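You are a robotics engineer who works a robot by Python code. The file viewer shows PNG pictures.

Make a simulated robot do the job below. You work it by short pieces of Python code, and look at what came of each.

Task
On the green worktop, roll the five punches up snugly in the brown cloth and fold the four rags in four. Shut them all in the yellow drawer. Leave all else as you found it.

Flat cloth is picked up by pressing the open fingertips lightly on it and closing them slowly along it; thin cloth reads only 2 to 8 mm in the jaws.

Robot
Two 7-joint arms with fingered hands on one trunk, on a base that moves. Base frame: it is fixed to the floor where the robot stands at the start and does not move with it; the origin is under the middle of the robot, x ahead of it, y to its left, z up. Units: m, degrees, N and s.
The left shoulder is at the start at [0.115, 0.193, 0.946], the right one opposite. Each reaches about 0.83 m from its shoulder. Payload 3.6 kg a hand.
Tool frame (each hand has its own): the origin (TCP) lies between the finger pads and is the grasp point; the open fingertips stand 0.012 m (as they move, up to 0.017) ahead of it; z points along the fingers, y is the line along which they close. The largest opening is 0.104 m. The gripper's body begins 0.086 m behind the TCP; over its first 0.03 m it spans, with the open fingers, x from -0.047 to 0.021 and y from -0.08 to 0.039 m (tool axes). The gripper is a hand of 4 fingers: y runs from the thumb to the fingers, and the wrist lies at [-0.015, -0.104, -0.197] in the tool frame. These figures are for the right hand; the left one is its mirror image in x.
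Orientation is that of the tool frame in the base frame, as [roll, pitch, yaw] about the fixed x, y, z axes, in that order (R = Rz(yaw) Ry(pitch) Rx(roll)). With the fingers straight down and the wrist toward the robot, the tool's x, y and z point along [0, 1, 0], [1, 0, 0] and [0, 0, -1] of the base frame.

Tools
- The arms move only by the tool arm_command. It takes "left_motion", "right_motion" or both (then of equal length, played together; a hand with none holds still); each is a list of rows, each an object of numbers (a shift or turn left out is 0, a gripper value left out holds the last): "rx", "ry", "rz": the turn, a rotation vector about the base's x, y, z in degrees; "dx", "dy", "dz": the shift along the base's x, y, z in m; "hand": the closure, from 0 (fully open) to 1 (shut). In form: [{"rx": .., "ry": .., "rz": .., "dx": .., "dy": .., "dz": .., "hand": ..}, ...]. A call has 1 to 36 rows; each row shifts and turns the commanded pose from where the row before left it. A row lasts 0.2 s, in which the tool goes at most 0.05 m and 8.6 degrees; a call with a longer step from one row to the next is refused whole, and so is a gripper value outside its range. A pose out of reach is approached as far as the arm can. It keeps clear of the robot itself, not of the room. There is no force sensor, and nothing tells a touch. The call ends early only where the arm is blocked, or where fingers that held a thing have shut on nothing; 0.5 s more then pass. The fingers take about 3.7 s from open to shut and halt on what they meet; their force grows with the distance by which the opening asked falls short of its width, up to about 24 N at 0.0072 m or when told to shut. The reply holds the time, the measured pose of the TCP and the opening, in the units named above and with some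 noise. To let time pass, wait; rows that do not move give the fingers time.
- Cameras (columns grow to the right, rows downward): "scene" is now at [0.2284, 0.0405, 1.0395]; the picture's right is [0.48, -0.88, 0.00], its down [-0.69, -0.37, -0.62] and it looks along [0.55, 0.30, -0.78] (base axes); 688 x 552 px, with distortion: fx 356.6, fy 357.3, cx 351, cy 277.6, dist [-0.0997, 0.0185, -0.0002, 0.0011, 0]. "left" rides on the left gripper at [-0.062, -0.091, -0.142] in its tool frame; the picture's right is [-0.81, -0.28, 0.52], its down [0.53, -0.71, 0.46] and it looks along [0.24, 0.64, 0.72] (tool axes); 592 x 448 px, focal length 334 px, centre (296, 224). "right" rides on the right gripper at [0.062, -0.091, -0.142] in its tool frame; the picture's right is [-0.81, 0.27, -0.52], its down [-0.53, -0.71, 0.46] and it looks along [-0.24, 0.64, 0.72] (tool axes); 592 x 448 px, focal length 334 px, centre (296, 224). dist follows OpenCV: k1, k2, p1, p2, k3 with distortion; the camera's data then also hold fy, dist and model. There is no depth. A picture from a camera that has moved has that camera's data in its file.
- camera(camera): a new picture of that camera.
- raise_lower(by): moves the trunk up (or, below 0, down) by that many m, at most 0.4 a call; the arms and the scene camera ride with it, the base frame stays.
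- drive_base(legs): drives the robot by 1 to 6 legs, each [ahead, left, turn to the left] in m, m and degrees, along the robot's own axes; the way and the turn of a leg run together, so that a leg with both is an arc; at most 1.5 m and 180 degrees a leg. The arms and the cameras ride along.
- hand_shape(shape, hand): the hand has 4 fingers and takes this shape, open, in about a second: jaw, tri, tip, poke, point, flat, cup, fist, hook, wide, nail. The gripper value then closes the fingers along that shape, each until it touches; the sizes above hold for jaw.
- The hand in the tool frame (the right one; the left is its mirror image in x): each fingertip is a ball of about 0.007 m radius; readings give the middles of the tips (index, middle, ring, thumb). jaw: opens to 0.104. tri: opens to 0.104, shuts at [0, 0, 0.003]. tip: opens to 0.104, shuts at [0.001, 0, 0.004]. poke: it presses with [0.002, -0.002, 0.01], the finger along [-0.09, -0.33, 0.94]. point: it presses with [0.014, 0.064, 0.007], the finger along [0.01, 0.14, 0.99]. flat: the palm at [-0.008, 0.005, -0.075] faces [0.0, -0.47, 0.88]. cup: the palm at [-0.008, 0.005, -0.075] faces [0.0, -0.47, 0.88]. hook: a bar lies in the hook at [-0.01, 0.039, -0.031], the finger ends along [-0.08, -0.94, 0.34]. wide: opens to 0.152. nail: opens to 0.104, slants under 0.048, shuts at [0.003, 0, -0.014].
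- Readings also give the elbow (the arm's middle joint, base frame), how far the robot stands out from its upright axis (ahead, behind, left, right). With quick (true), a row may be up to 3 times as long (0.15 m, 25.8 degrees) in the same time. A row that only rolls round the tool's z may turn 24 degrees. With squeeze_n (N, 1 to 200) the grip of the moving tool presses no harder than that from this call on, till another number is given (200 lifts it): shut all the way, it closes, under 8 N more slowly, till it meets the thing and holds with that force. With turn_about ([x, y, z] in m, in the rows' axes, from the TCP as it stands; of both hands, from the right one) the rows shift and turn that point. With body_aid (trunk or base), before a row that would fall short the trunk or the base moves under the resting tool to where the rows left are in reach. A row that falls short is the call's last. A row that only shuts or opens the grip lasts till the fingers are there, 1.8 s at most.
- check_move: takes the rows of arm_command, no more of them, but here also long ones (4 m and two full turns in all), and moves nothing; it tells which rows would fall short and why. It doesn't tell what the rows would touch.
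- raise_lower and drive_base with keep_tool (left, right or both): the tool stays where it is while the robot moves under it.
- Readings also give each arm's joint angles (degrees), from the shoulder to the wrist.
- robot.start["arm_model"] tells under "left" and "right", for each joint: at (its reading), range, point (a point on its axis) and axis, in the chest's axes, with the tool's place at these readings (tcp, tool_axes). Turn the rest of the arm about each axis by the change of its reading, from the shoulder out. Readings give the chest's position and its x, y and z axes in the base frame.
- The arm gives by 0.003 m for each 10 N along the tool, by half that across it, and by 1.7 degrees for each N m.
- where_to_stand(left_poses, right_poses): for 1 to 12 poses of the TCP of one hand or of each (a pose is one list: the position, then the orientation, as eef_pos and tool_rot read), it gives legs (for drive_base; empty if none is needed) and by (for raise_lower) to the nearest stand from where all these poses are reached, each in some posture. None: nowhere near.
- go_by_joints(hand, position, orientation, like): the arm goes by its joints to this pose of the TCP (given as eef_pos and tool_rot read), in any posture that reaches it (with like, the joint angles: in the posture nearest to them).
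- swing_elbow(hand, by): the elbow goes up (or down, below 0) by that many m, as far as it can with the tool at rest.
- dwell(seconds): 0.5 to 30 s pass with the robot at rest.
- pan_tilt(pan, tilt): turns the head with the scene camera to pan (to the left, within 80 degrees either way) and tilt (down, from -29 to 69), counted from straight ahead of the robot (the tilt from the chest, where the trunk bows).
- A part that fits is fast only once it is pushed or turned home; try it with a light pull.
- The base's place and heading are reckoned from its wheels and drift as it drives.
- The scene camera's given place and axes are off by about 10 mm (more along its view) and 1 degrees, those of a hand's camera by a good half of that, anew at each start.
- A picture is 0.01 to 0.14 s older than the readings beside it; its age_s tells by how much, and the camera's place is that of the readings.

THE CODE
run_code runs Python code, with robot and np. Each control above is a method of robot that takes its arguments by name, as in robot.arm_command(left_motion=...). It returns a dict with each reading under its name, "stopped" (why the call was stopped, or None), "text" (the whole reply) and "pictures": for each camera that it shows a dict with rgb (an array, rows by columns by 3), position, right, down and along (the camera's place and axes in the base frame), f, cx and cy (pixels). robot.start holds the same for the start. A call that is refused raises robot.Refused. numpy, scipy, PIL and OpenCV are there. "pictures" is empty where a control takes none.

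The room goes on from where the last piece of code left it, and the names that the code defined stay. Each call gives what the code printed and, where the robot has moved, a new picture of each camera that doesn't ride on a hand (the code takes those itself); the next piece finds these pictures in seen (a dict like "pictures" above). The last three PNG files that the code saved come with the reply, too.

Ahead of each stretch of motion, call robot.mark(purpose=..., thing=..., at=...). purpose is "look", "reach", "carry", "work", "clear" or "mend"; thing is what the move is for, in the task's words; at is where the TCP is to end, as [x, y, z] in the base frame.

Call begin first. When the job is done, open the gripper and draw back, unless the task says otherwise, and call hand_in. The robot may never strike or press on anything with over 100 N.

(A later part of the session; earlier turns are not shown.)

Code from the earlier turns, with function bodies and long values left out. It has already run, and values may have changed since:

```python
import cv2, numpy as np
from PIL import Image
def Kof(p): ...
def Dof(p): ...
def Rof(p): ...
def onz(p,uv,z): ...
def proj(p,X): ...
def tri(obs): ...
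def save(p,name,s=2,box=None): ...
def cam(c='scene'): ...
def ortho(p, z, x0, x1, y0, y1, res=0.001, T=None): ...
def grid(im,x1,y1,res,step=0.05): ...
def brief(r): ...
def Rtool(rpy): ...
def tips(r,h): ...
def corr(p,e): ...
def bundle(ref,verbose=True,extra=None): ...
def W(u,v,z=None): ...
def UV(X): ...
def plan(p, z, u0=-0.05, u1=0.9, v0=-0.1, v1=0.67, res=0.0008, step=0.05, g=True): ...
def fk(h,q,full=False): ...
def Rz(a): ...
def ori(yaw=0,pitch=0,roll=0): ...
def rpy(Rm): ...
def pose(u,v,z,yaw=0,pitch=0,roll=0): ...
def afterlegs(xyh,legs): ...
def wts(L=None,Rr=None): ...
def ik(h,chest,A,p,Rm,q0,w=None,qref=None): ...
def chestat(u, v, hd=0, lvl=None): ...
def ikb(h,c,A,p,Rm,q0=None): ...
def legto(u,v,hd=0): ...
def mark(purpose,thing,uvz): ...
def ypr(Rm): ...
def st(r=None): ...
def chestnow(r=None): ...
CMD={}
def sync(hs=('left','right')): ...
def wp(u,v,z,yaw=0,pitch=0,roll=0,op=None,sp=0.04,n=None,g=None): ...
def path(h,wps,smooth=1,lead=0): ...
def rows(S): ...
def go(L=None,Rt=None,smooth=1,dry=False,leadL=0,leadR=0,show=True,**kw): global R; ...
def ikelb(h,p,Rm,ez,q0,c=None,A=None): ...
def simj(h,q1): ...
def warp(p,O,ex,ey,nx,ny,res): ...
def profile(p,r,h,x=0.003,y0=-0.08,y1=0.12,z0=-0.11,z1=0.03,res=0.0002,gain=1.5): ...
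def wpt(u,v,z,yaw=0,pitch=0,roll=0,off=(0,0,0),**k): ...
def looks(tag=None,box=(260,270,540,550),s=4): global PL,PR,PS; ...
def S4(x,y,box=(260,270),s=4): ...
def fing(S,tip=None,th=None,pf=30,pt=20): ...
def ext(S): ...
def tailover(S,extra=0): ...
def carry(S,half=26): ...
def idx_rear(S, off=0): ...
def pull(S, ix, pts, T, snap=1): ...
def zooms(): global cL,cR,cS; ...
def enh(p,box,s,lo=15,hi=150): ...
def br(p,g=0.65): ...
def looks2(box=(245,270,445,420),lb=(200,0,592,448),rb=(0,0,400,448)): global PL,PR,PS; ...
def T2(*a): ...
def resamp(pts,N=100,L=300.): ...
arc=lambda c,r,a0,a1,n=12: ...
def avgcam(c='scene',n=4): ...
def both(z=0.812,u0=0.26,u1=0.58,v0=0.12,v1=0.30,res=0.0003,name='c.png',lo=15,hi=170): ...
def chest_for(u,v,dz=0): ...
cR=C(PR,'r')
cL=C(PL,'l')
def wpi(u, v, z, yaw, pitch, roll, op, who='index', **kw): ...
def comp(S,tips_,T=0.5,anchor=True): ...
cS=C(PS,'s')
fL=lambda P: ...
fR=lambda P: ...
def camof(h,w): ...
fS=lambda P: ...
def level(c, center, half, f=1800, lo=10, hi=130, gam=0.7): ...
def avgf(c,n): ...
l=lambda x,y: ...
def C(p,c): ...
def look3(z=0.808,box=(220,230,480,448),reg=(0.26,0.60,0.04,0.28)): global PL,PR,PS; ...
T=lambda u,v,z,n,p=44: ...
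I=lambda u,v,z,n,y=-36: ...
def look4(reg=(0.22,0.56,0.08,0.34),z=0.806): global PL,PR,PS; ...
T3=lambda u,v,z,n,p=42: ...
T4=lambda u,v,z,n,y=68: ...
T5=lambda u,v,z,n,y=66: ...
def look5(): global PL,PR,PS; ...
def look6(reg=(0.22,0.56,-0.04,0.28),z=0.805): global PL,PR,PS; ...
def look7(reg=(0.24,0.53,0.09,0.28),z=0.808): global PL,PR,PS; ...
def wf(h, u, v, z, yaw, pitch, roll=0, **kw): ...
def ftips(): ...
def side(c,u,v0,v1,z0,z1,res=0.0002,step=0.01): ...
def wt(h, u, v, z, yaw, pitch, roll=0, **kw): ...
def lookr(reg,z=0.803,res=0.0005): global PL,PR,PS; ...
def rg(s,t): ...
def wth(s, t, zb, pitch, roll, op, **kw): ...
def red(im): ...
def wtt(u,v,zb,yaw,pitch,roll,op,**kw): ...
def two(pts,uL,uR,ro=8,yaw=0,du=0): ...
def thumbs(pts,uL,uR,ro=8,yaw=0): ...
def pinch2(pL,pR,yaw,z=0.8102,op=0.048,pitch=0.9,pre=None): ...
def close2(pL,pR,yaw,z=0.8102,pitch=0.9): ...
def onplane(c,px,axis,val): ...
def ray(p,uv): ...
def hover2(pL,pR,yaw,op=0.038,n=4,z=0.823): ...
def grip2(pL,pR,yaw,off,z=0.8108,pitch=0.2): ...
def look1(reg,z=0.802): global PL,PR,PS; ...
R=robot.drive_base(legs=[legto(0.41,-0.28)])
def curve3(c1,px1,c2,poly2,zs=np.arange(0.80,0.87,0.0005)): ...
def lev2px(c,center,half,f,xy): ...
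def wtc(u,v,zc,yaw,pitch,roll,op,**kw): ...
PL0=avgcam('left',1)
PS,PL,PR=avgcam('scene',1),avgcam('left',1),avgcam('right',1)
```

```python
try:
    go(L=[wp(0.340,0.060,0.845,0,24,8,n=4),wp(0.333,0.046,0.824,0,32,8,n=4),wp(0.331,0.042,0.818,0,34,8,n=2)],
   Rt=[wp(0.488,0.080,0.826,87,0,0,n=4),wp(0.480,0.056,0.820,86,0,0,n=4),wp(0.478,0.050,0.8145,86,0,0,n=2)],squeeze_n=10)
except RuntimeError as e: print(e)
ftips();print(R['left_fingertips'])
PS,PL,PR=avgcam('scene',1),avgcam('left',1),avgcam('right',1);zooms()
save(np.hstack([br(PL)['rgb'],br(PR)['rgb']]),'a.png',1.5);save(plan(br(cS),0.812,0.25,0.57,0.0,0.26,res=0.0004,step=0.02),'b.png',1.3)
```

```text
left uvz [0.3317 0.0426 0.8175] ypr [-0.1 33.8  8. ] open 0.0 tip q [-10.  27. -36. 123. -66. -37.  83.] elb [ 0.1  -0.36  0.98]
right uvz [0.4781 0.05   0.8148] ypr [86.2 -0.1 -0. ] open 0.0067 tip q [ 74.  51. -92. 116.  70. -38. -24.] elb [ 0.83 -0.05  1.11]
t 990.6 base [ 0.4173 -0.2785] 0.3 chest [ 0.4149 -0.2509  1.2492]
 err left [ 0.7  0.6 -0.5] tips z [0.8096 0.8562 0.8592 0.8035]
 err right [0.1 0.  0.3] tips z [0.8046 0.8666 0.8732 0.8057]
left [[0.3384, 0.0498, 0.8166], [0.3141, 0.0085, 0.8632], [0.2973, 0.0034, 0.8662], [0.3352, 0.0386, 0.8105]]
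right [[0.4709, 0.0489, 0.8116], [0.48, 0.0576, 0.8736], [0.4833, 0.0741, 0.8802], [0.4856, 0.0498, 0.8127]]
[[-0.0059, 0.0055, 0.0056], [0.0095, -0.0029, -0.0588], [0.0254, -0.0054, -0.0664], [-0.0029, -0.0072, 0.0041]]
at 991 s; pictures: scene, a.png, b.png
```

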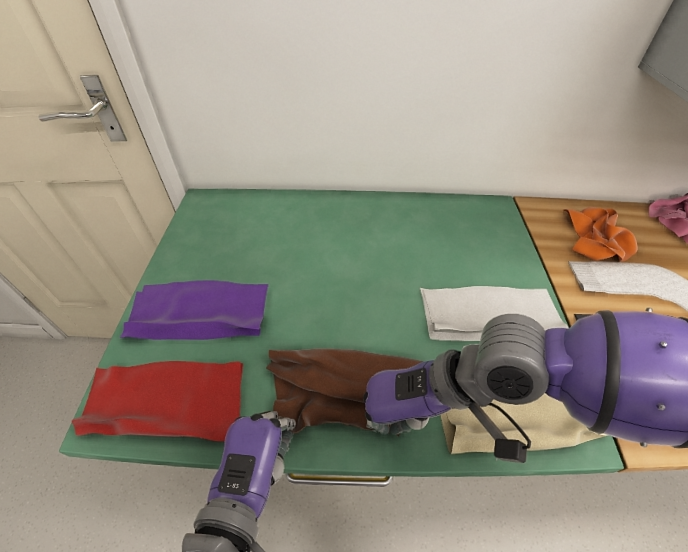

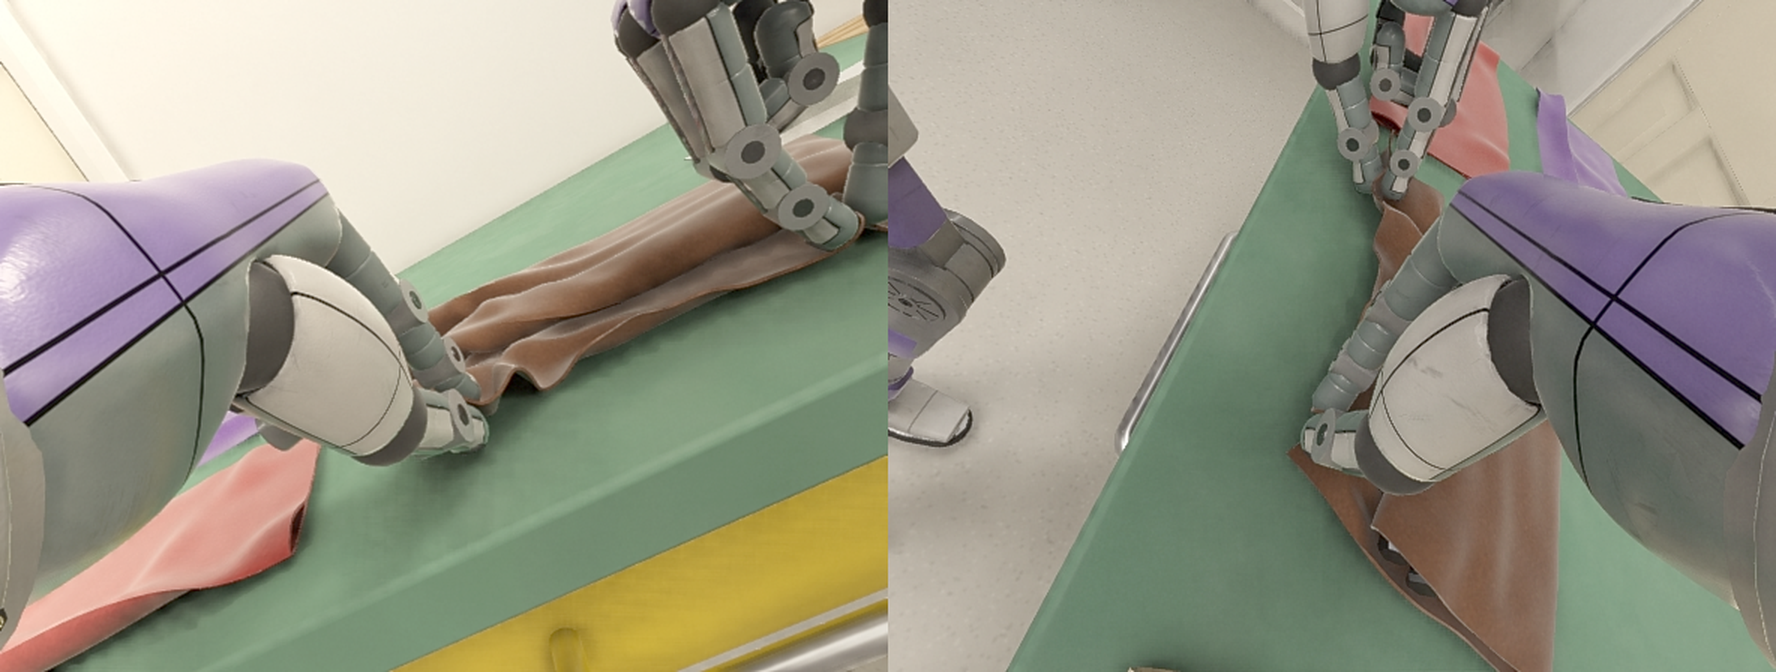

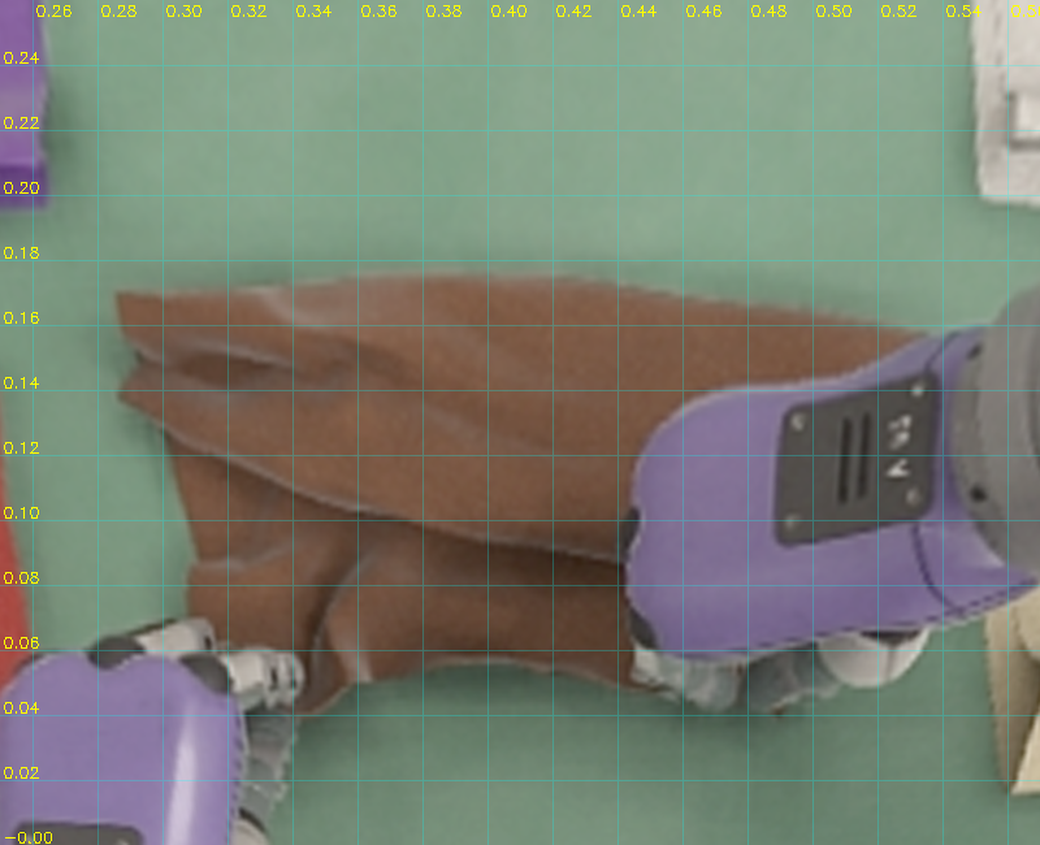

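```python
mark('clear','brown cloth',(0.48,0.09,0.875))
go(L=[wtc(0.326,0.038,0.8115,0,34,8,0.0,n=2),wtc(0.326,0.036,0.8115,0,34,8,0.03,n=5),wtc(0.324,0.012,0.813,0,33,8,0.04,n=3),wtc(0.318,0.004,0.845,-4,28,8,0.04,n=3),wp(0.27,0.10,0.875,-25,20,8,n=5),wp(0.245,0.17,0.875,-50,15,5,n=4)],
   Rt=[wp(0.479,0.052,0.8122,86,1,0,n=2),wp(0.499,0.051,0.8122,86,1,0,op=0.046,n=7),wp(0.499,0.051,0.84,84,1,0,n=2),wp(0.49,0.09,0.88,40,14,4,op=0.07,n=6),wp(0.48,0.09,0.885,0,24,8,op=0.09,n=5)],smooth=0,squeeze_n=10)
R=robot.hand_shape(shape='flat',hand='right');sync(['right']);CMD['right'][2]=0
PS,PL,PR=avgcam('scene',2),avgcam('left',2),avgcam('right',2);zooms()
save(np.hstack([br(PL)['rgb'],br(PR)['rgb']]),'a.png',1.5);save(plan(br(cS),0.812,0.25,0.57,0.0,0.26,res=0.0004,step=0.02),'b.png',1.3)
Image.fromarray(np.hstack([plan(br(c,0.7),0.812,0.25,0.57,0.0,0.24,res=0.0004,step=0.02) for c in (cL,cR)])).save('c.png')
```

```text
left uvz [0.246  0.1708 0.8748] ypr [-50.   14.8   4.9] open 0.0406 tip q [ 79.  66. -90. 106.  97. -17. -28.] elb [-0.05 -0.11  1.16]
right uvz [0.4802 0.0906 0.8861] ypr [-0.1 23.8  7.8] open 0.0908 tip q [ 32.  30. -67. 132. -38. -92.  64.] elb [ 0.74 -0.16  0.97]
t 996.1 base [ 0.4173 -0.2785] 0.3 chest [ 0.4149 -0.2512  1.2496]
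 err left [ 1.   0.8 -0.2] tips z [0.8706 0.9114 0.9181 0.8573]
 err right [0.2 0.6 1.1] tips z [0.8961 0.9211 0.93   0.8546]
at 997 s; pictures: scene, a.png, b.png, c.png
```

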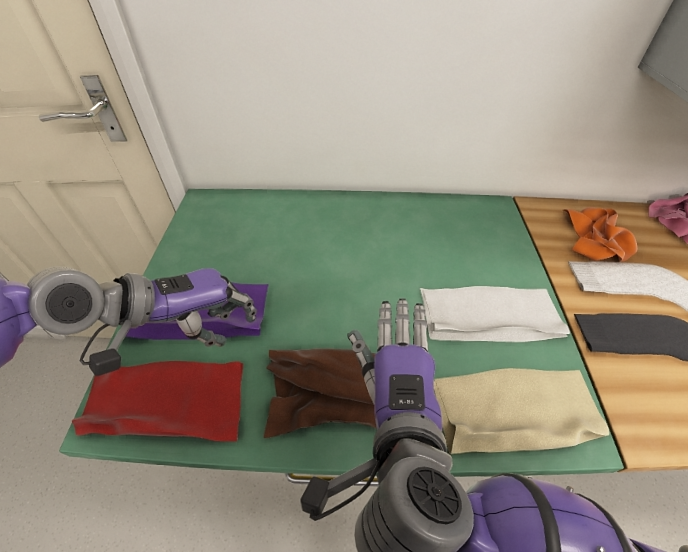

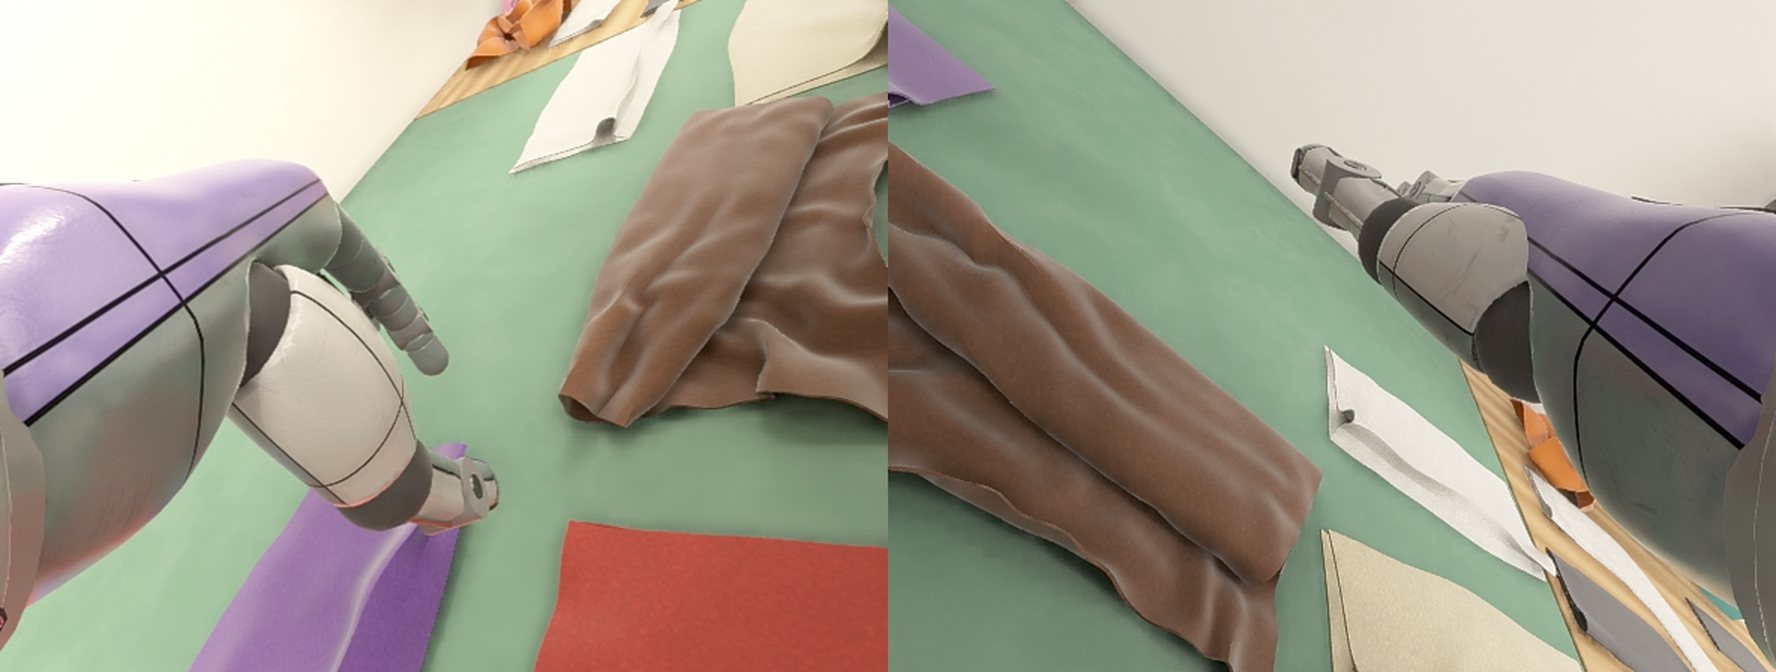

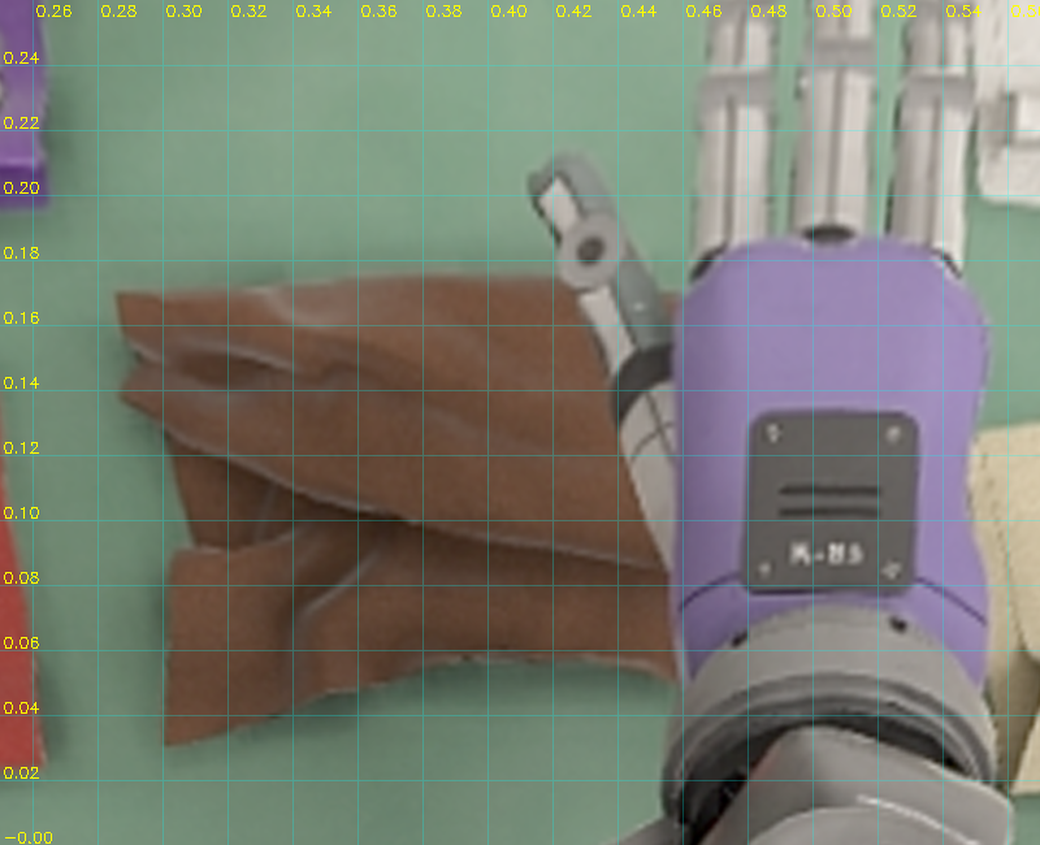

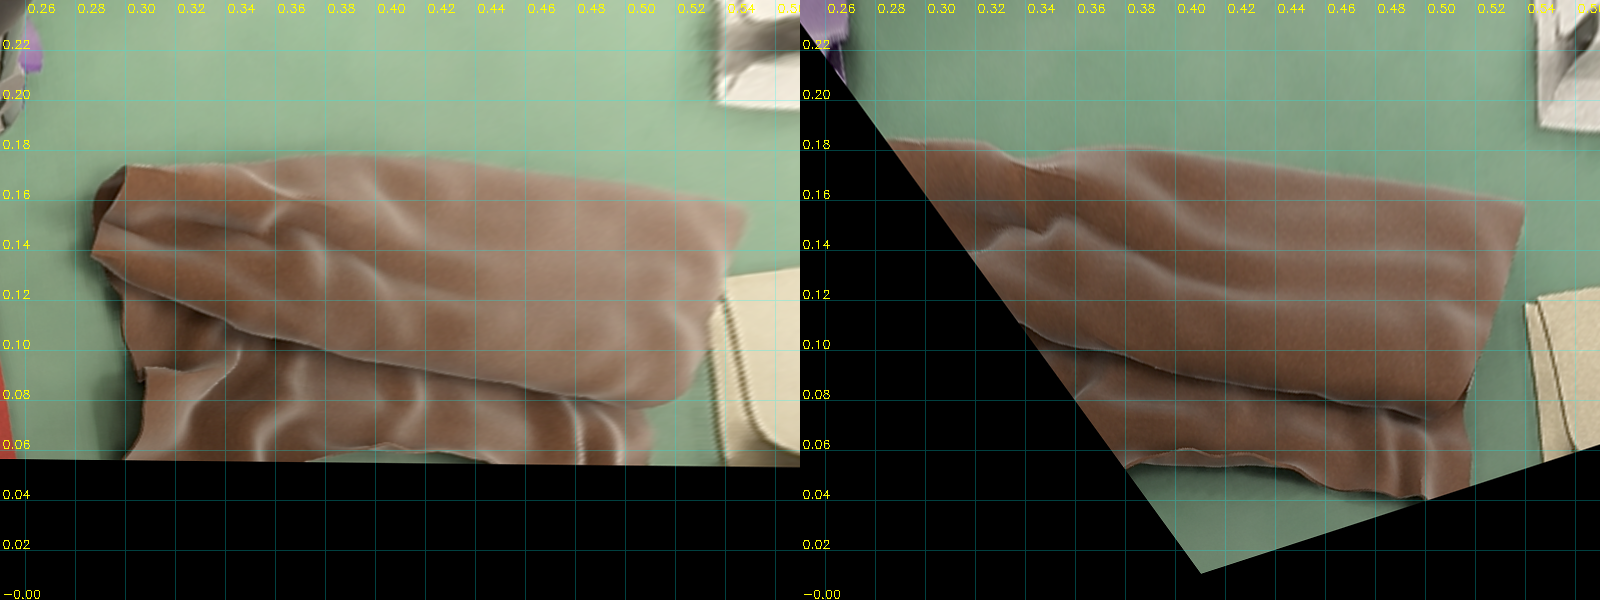

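```python
mark('work','punches in the brown cloth',UV(wt('right',0.44,0.27,0.8165,0,26,10)['p']))
go(Rt=[wt('right',0.444,0.128,0.85,0,26,10,n=3),wt('right',0.444,0.125,0.828,0,26,10,n=2),wt('right',0.444,0.125,0.8222,0,26,10,n=2),wt('right',0.442,0.195,0.8205,0,26,10,n=6)],squeeze_n=200)
ftips()
PL0=avgcam('left',2)
go(Rt=[wt('right',0.440,0.265,0.8175,0,26,10,n=6)])
ftips()
PS,PL,PR=avgcam('scene',2),avgcam('left',2),avgcam('right',2);zooms()
save(np.hstack([br(PL0)['rgb'],br(PL)['rgb']]),'a.png',1.5);save(plan(br(cS),0.812,0.25,0.57,0.0,0.30,res=0.0004,step=0.02),'b.png',1.3)
```

```text
left uvz [0.246  0.1707 0.8747] ypr [-50.   14.8   4.9] open 0.0406 tip q [ 79.  66. -90. 106.  97. -17. -28.] elb [-0.05 -0.11  1.16]
right uvz [0.4906 0.1616 0.7614] ypr [-0.4 26.   9.6] open 0.096 flat q [ 35.  26. -68. 100. -42. -72.  81.] elb [ 0.72 -0.15  0.96]
t 1000.1 base [ 0.4173 -0.2784] 0.3 chest [ 0.4149 -0.2512  1.2492]
 err right [0.4 0.6 1. ] tips z [0.816  0.8197 0.8233 0.8151]
left [[0.267, 0.1881, 0.8775], [0.2263, 0.1706, 0.9183], [0.2113, 0.1802, 0.925], [0.226, 0.1537, 0.8642]]
right [[0.4751, 0.2376, 0.823], [0.4986, 0.248, 0.8267], [0.5195, 0.2363, 0.8303], [0.4435, 0.1964, 0.8221]]
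left uvz [0.2461 0.1706 0.8748] ypr [-50.   14.8   4.9] open 0.0406 tip q [ 78.  66. -90. 106.  97. -17. -28.] elb [-0.05 -0.11  1.16]
right uvz [0.4879 0.2321 0.7596] ypr [-0.5 25.9  9.3] open 0.096 flat q [ 42.  22. -65.  88. -36. -65.  80.] elb [ 0.7  -0.11  0.97]
t 1001.8 base [ 0.4173 -0.2784] 0.3 chest [ 0.4149 -0.2516  1.2497]
 err right [-0.3  1.1  2.2] tips z [0.8142 0.8177 0.8213 0.8131]
left [[0.267, 0.1879, 0.8776], [0.2264, 0.1705, 0.9184], [0.2114, 0.18, 0.9251], [0.226, 0.1536, 0.8643]]
right [[0.4726, 0.3082, 0.8212], [0.4961, 0.3186, 0.8247], [0.517, 0.3069, 0.8283], [0.4407, 0.2652, 0.8201]]
at 1002 s; pictures: scene, a.png, b.png
```

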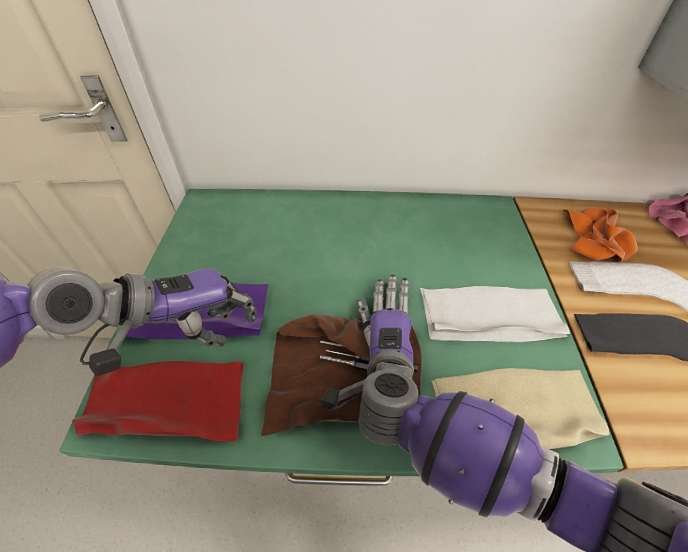

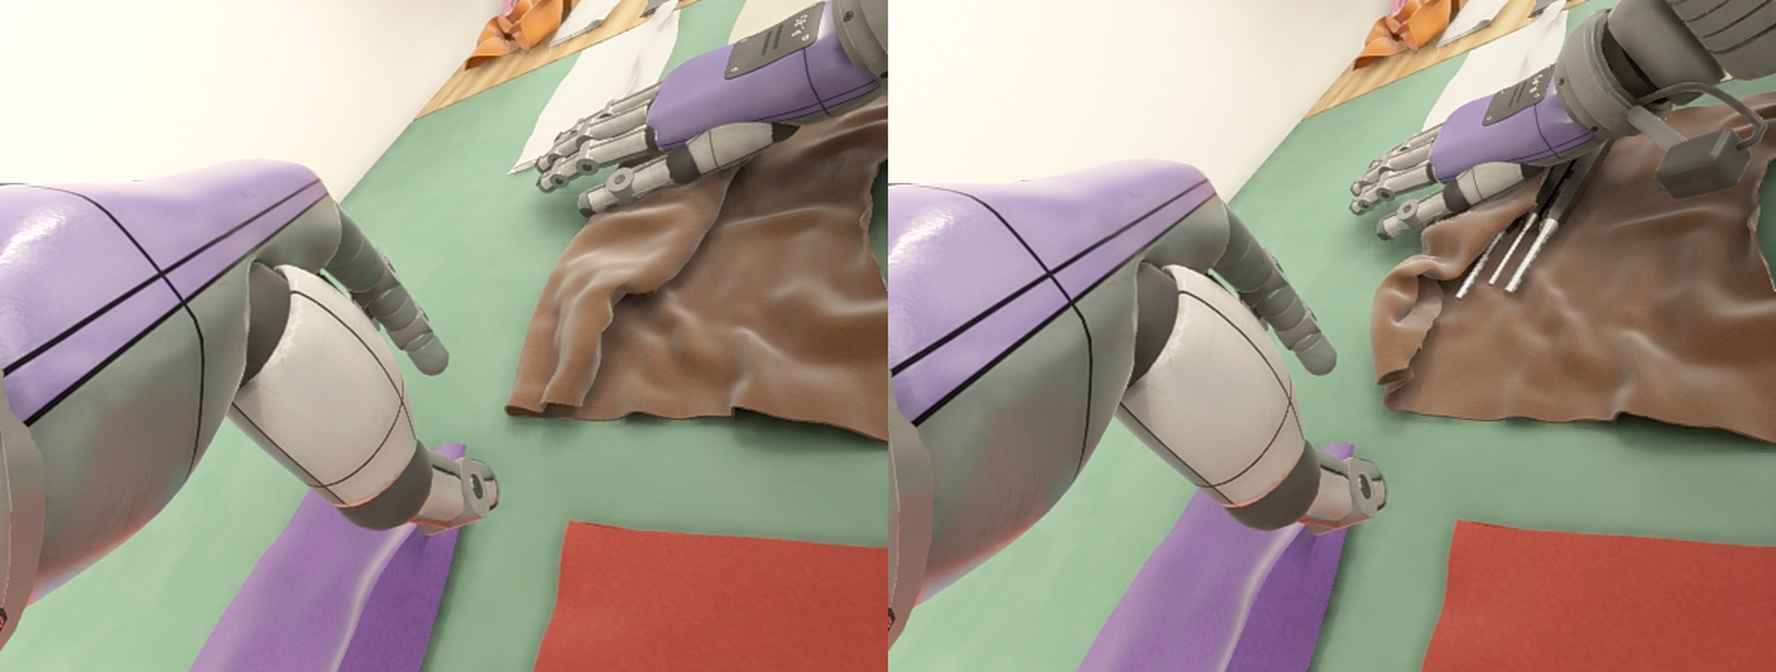

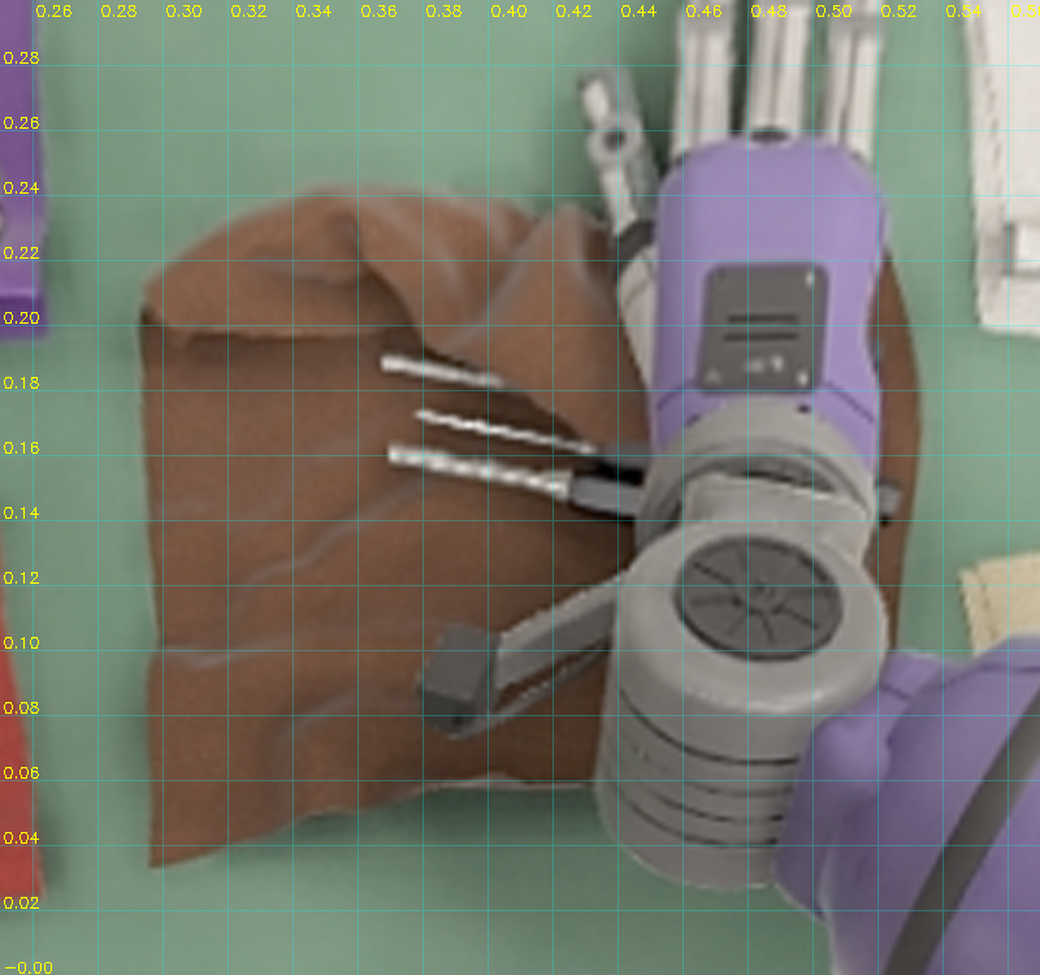

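```python
mark('clear','brown cloth',UV(wt('right',0.46,0.24,0.885,0,20,6)['p']))
go(Rt=[wt('right',0.441,0.268,0.845,0,26,10,n=2),wt('right',0.47,0.25,0.885,6,18,4,n=4)],L=[wp(0.262,0.19,0.872,-38,8,6,n=6)])
PS,PL,PR=avgcam('scene',3),avgcam('left',3),avgcam('right',3);zooms()
save(np.hstack([br(PL)['rgb'],br(PR)['rgb']]),'a.png',1.5);save(plan(br(cS),0.808,0.25,0.57,0.0,0.30,res=0.0004,step=0.02),'b.png',1.3)
Image.fromarray(np.hstack([plan(br(c,0.7),0.808,0.26,0.57,0.06,0.30,res=0.0004,step=0.02) for c in (cL,cR)])).save('c.png')
```

```text
left uvz [0.2629 0.1907 0.872 ] ypr [-38.1   7.9   6. ] open 0.0406 tip q [ 81.  61. -89. 108.  58. -27.  21.] elb [-0.04 -0.08  1.15]
right uvz [0.5172 0.2138 0.8256] ypr [ 5.9 18.   4.1] open 0.096 flat q [ 46.  37. -61. 110. -12. -64.  67.] elb [ 0.78 -0.11  1.01]
t 1004.1 base [ 0.4173 -0.2785] 0.3 chest [ 0.4146 -0.2509  1.2489]
 err left [0.9 0.7 0. ] tips z [0.8644 0.9098 0.9169 0.8578]
 err right [-0.7 -0.5 -0. ] tips z [0.8704 0.8704 0.8737 0.8786]
at 1004 s; pictures: scene, a.png, b.png, c.png
```

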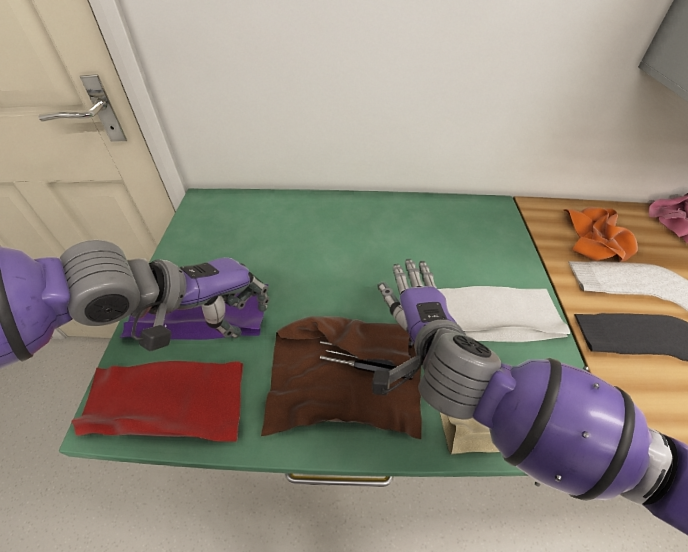

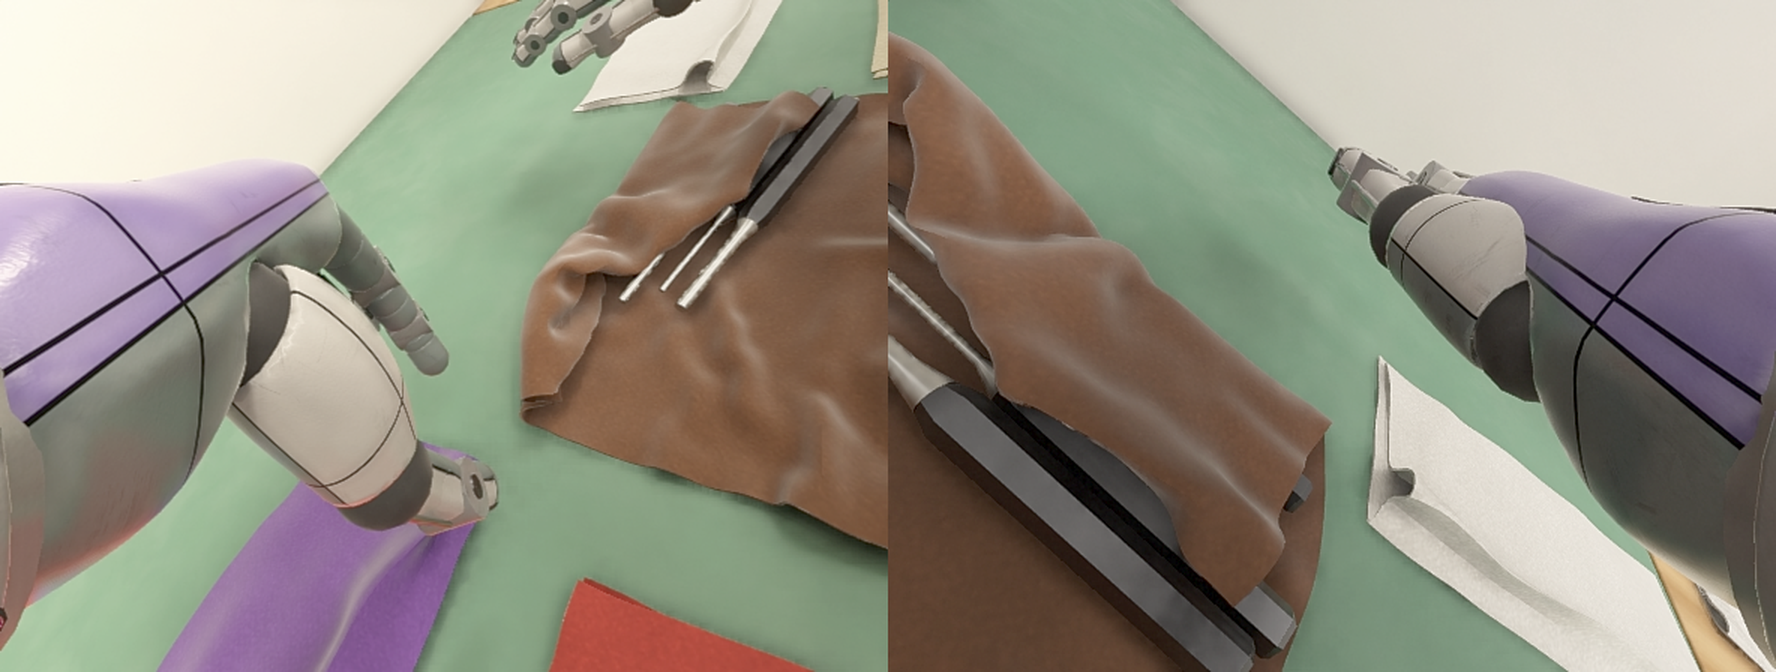

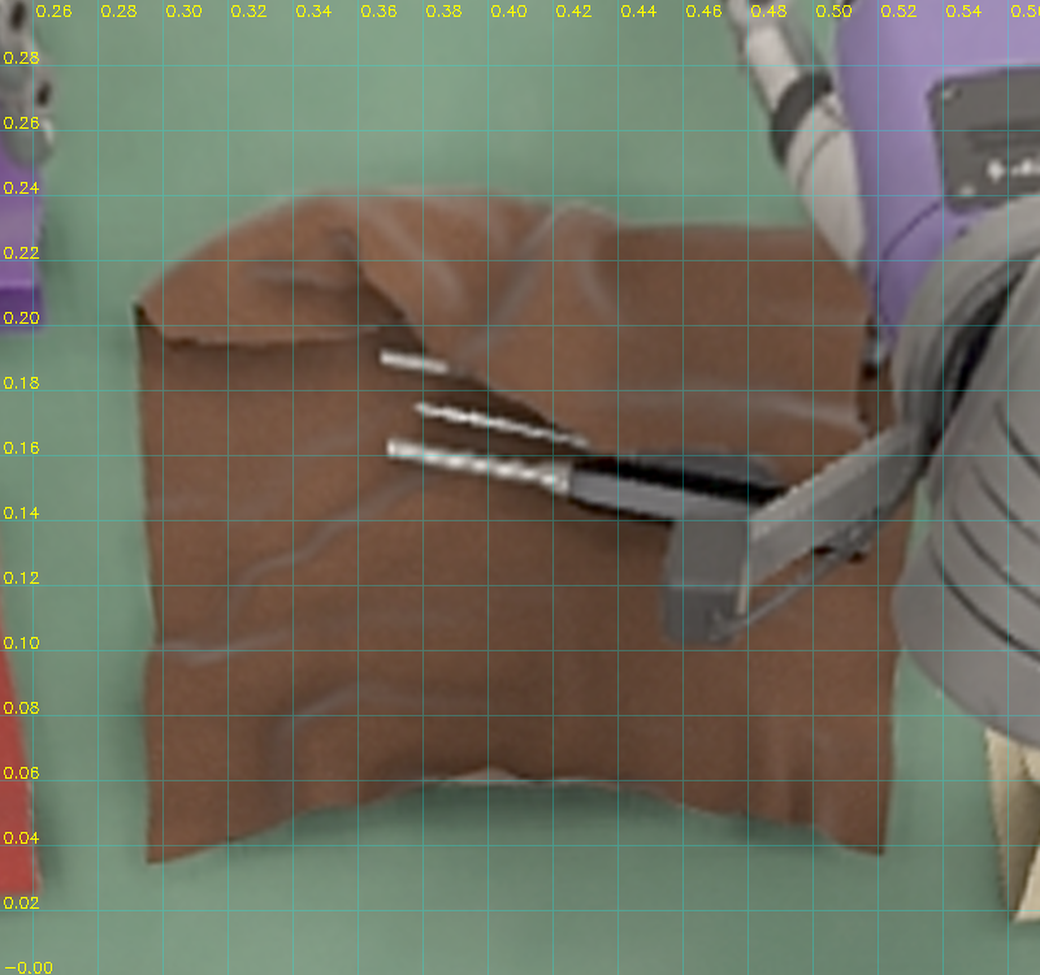

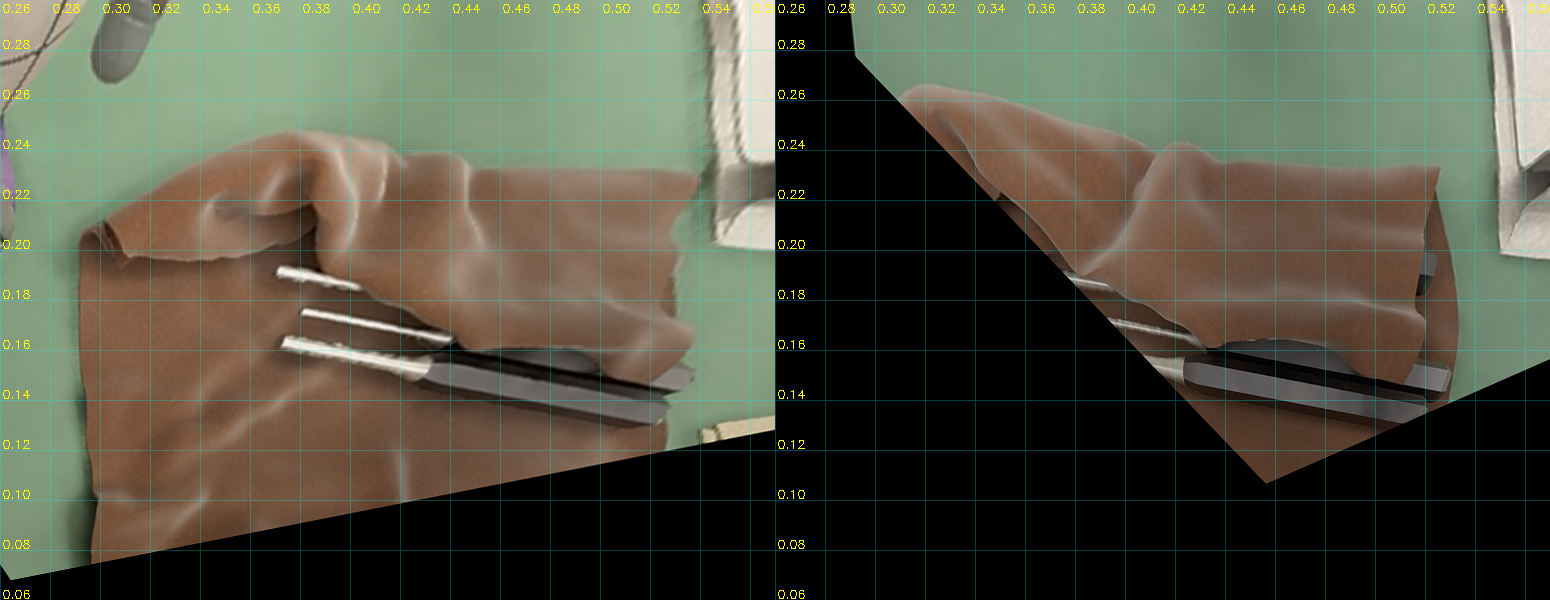

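```python
c,A=chestnow()
for h,pos in (('right',(0.45,0.12)),('right',(0.37,0.22)),('right',(0.45,0.25)),('left',(0.37,0.22)),('left',(0.45,0.18))):
    q0=None;ok=[]
    for sgn in (1,-1):
        q0=None
        for y in range(0,200*sgn,10*sgn):
            w=wp(*pos,0.81,y,0,0);q,e,_=ikb(h,c,A,w['p'],w['R'],q0);q0=q
            if e<1.5: ok.append(y)
            else: break
    print(h,pos,min(ok),max(ok))
```

```text
right (0.45, 0.12) -80 190
right (0.37, 0.22) -80 130
right (0.45, 0.25) -100 120
left (0.37, 0.22) -140 120
left (0.45, 0.18) -160 110
at 1004 s; pictures: none, as the robot has not moved
```

```python
save(br(PL),'a.png',5,(330,60,560,300));save(br(PR),'b.png',3.4,(0,10,310,420))
```

```text
at 1004 s; pictures: a.png, b.png
```

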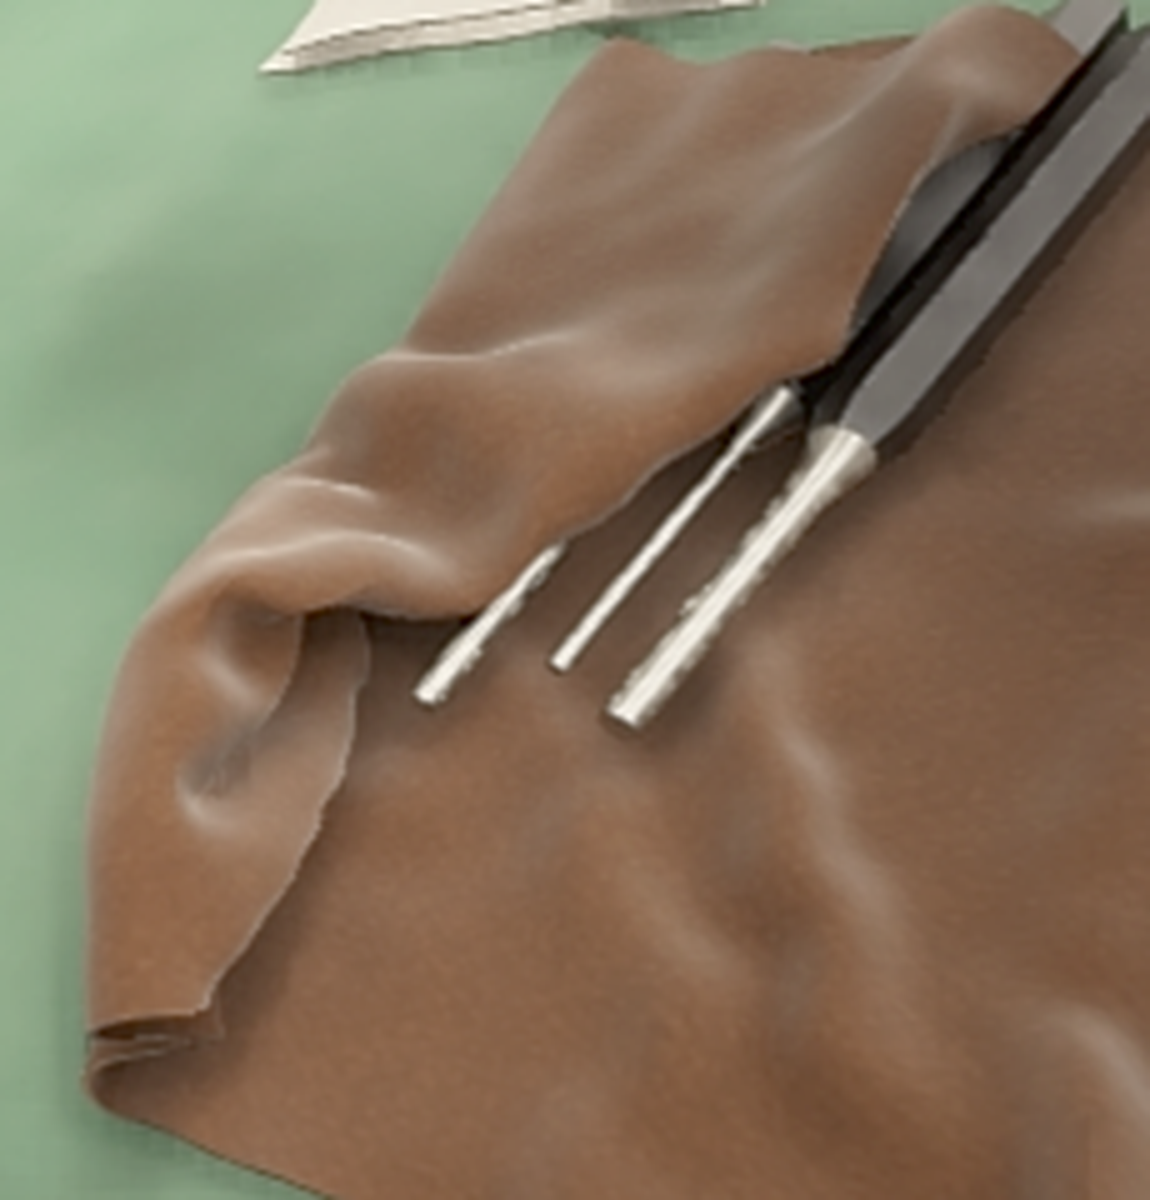

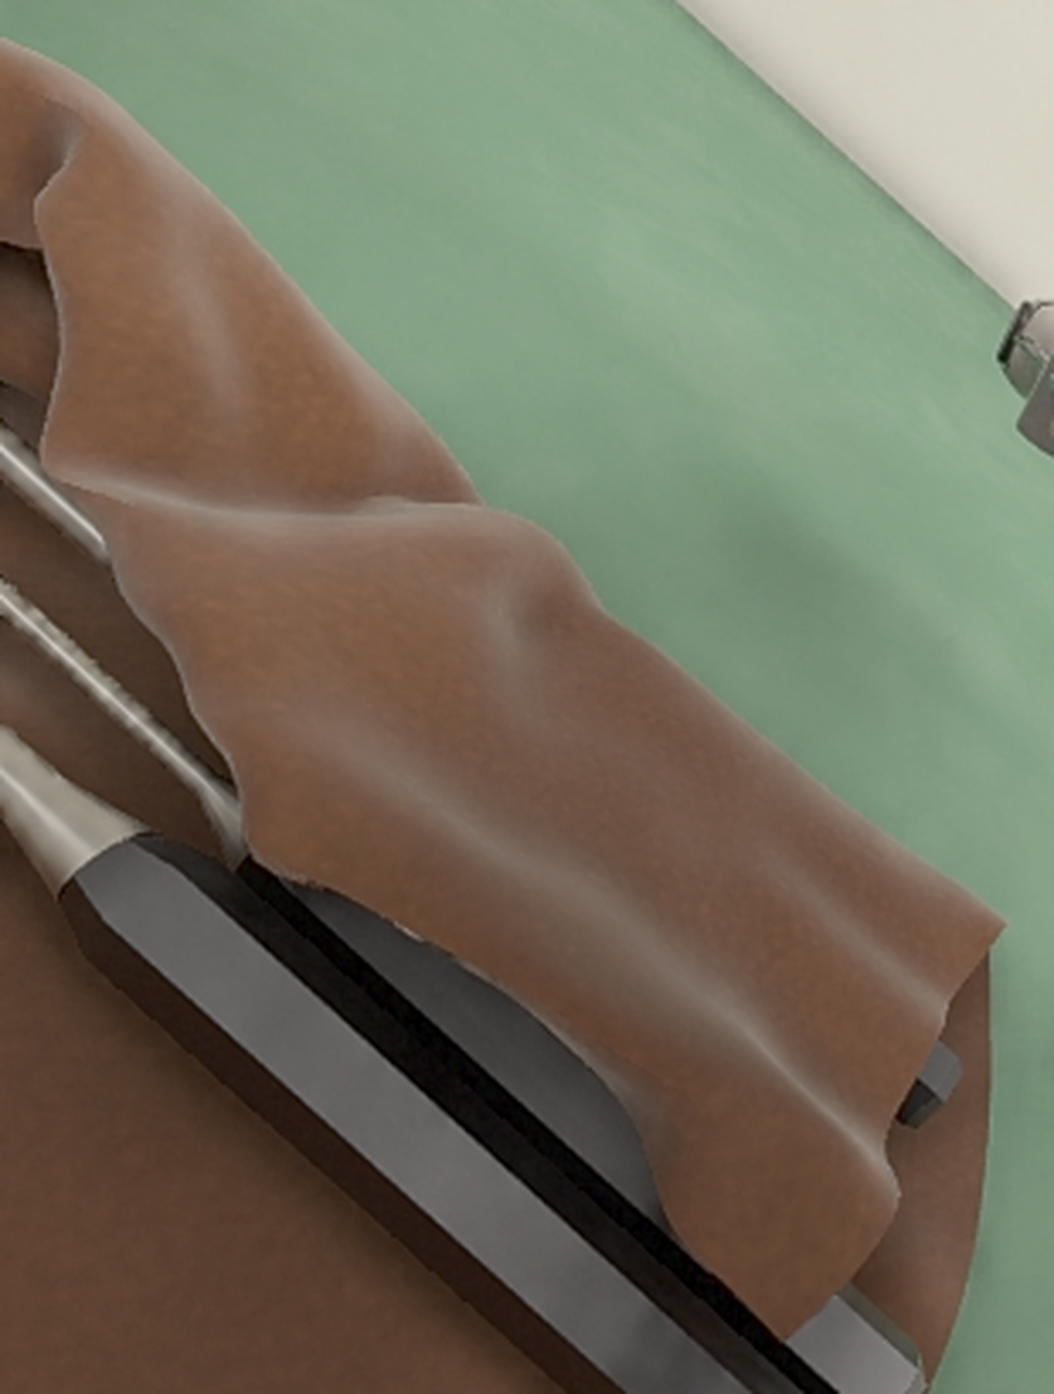

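```python
Lp=[(330+x/5,60+y/5) for x,y in [(255,725),(295,670),(302,615),(345,605),(410,617),(480,610),(560,545),(640,485),(740,410),(835,355),(865,280),(925,175),(1020,125),(1080,55)]]
Rp=[(x/3.4,10+y/3.4) for x,y in [(80,120),(60,170),(36,205),(50,280),(60,370),(42,460),(110,560),(190,700),(245,850),(430,940),(600,1075),(665,1220),(785,1340)]]
for o in curve3(cR,Rp,cL,Lp): print(o)
for x,y in [(205,1005),(90,1030),(345,770),(365,620),(200,800),(130,660),(330,540)]: print([np.round(UV(onz(cL,(330+x/5,60+y/5),z)[0]),3).tolist() for z in (0.81,0.83)])
```

```text
(array([0.364 , 0.2055, 0.841 ]), np.float64(13.1))
(array([0.3647, 0.2036, 0.835 ]), np.float64(5.7))
(array([0.3654, 0.2008, 0.831 ]), np.float64(0.1))
(array([0.3644, 0.2071, 0.818 ]), np.float64(0.2))
(array([0.3775, 0.1943, 0.8185]), np.float64(0.2))
(array([0.3888, 0.1794, 0.82  ]), np.float64(0.1))
(array([0.4017, 0.1741, 0.819 ]), np.float64(0.1))
(array([0.4199, 0.1631, 0.821 ]), np.float64(0.1))
(array([0.4345, 0.1538, 0.8185]), np.float64(1.9))
(array([0.4538, 0.1553, 0.8205]), np.float64(0.1))
(array([0.477 , 0.1573, 0.8145]), np.float64(0.1))
(array([0.4909, 0.1466, 0.815 ]), np.float64(1.1))
(array([0.5149, 0.1514, 0.8   ]), np.float64(1.4))
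[[0.31, 0.196, 0.81], [0.302, 0.184, 0.83]]
[[0.301, 0.21, 0.81], [0.293, 0.196, 0.83]]
[[0.354, 0.196, 0.81], [0.34, 0.183, 0.83]]
[[0.383, 0.206, 0.81], [0.366, 0.193, 0.83]]
[[0.343, 0.215, 0.81], [0.331, 0.201, 0.83]]
[[0.367, 0.242, 0.81], [0.352, 0.225, 0.83]]
[[0.399, 0.22, 0.81], [0.381, 0.205, 0.83]]
at 1004 s; pictures: none, as the robot has not moved
```

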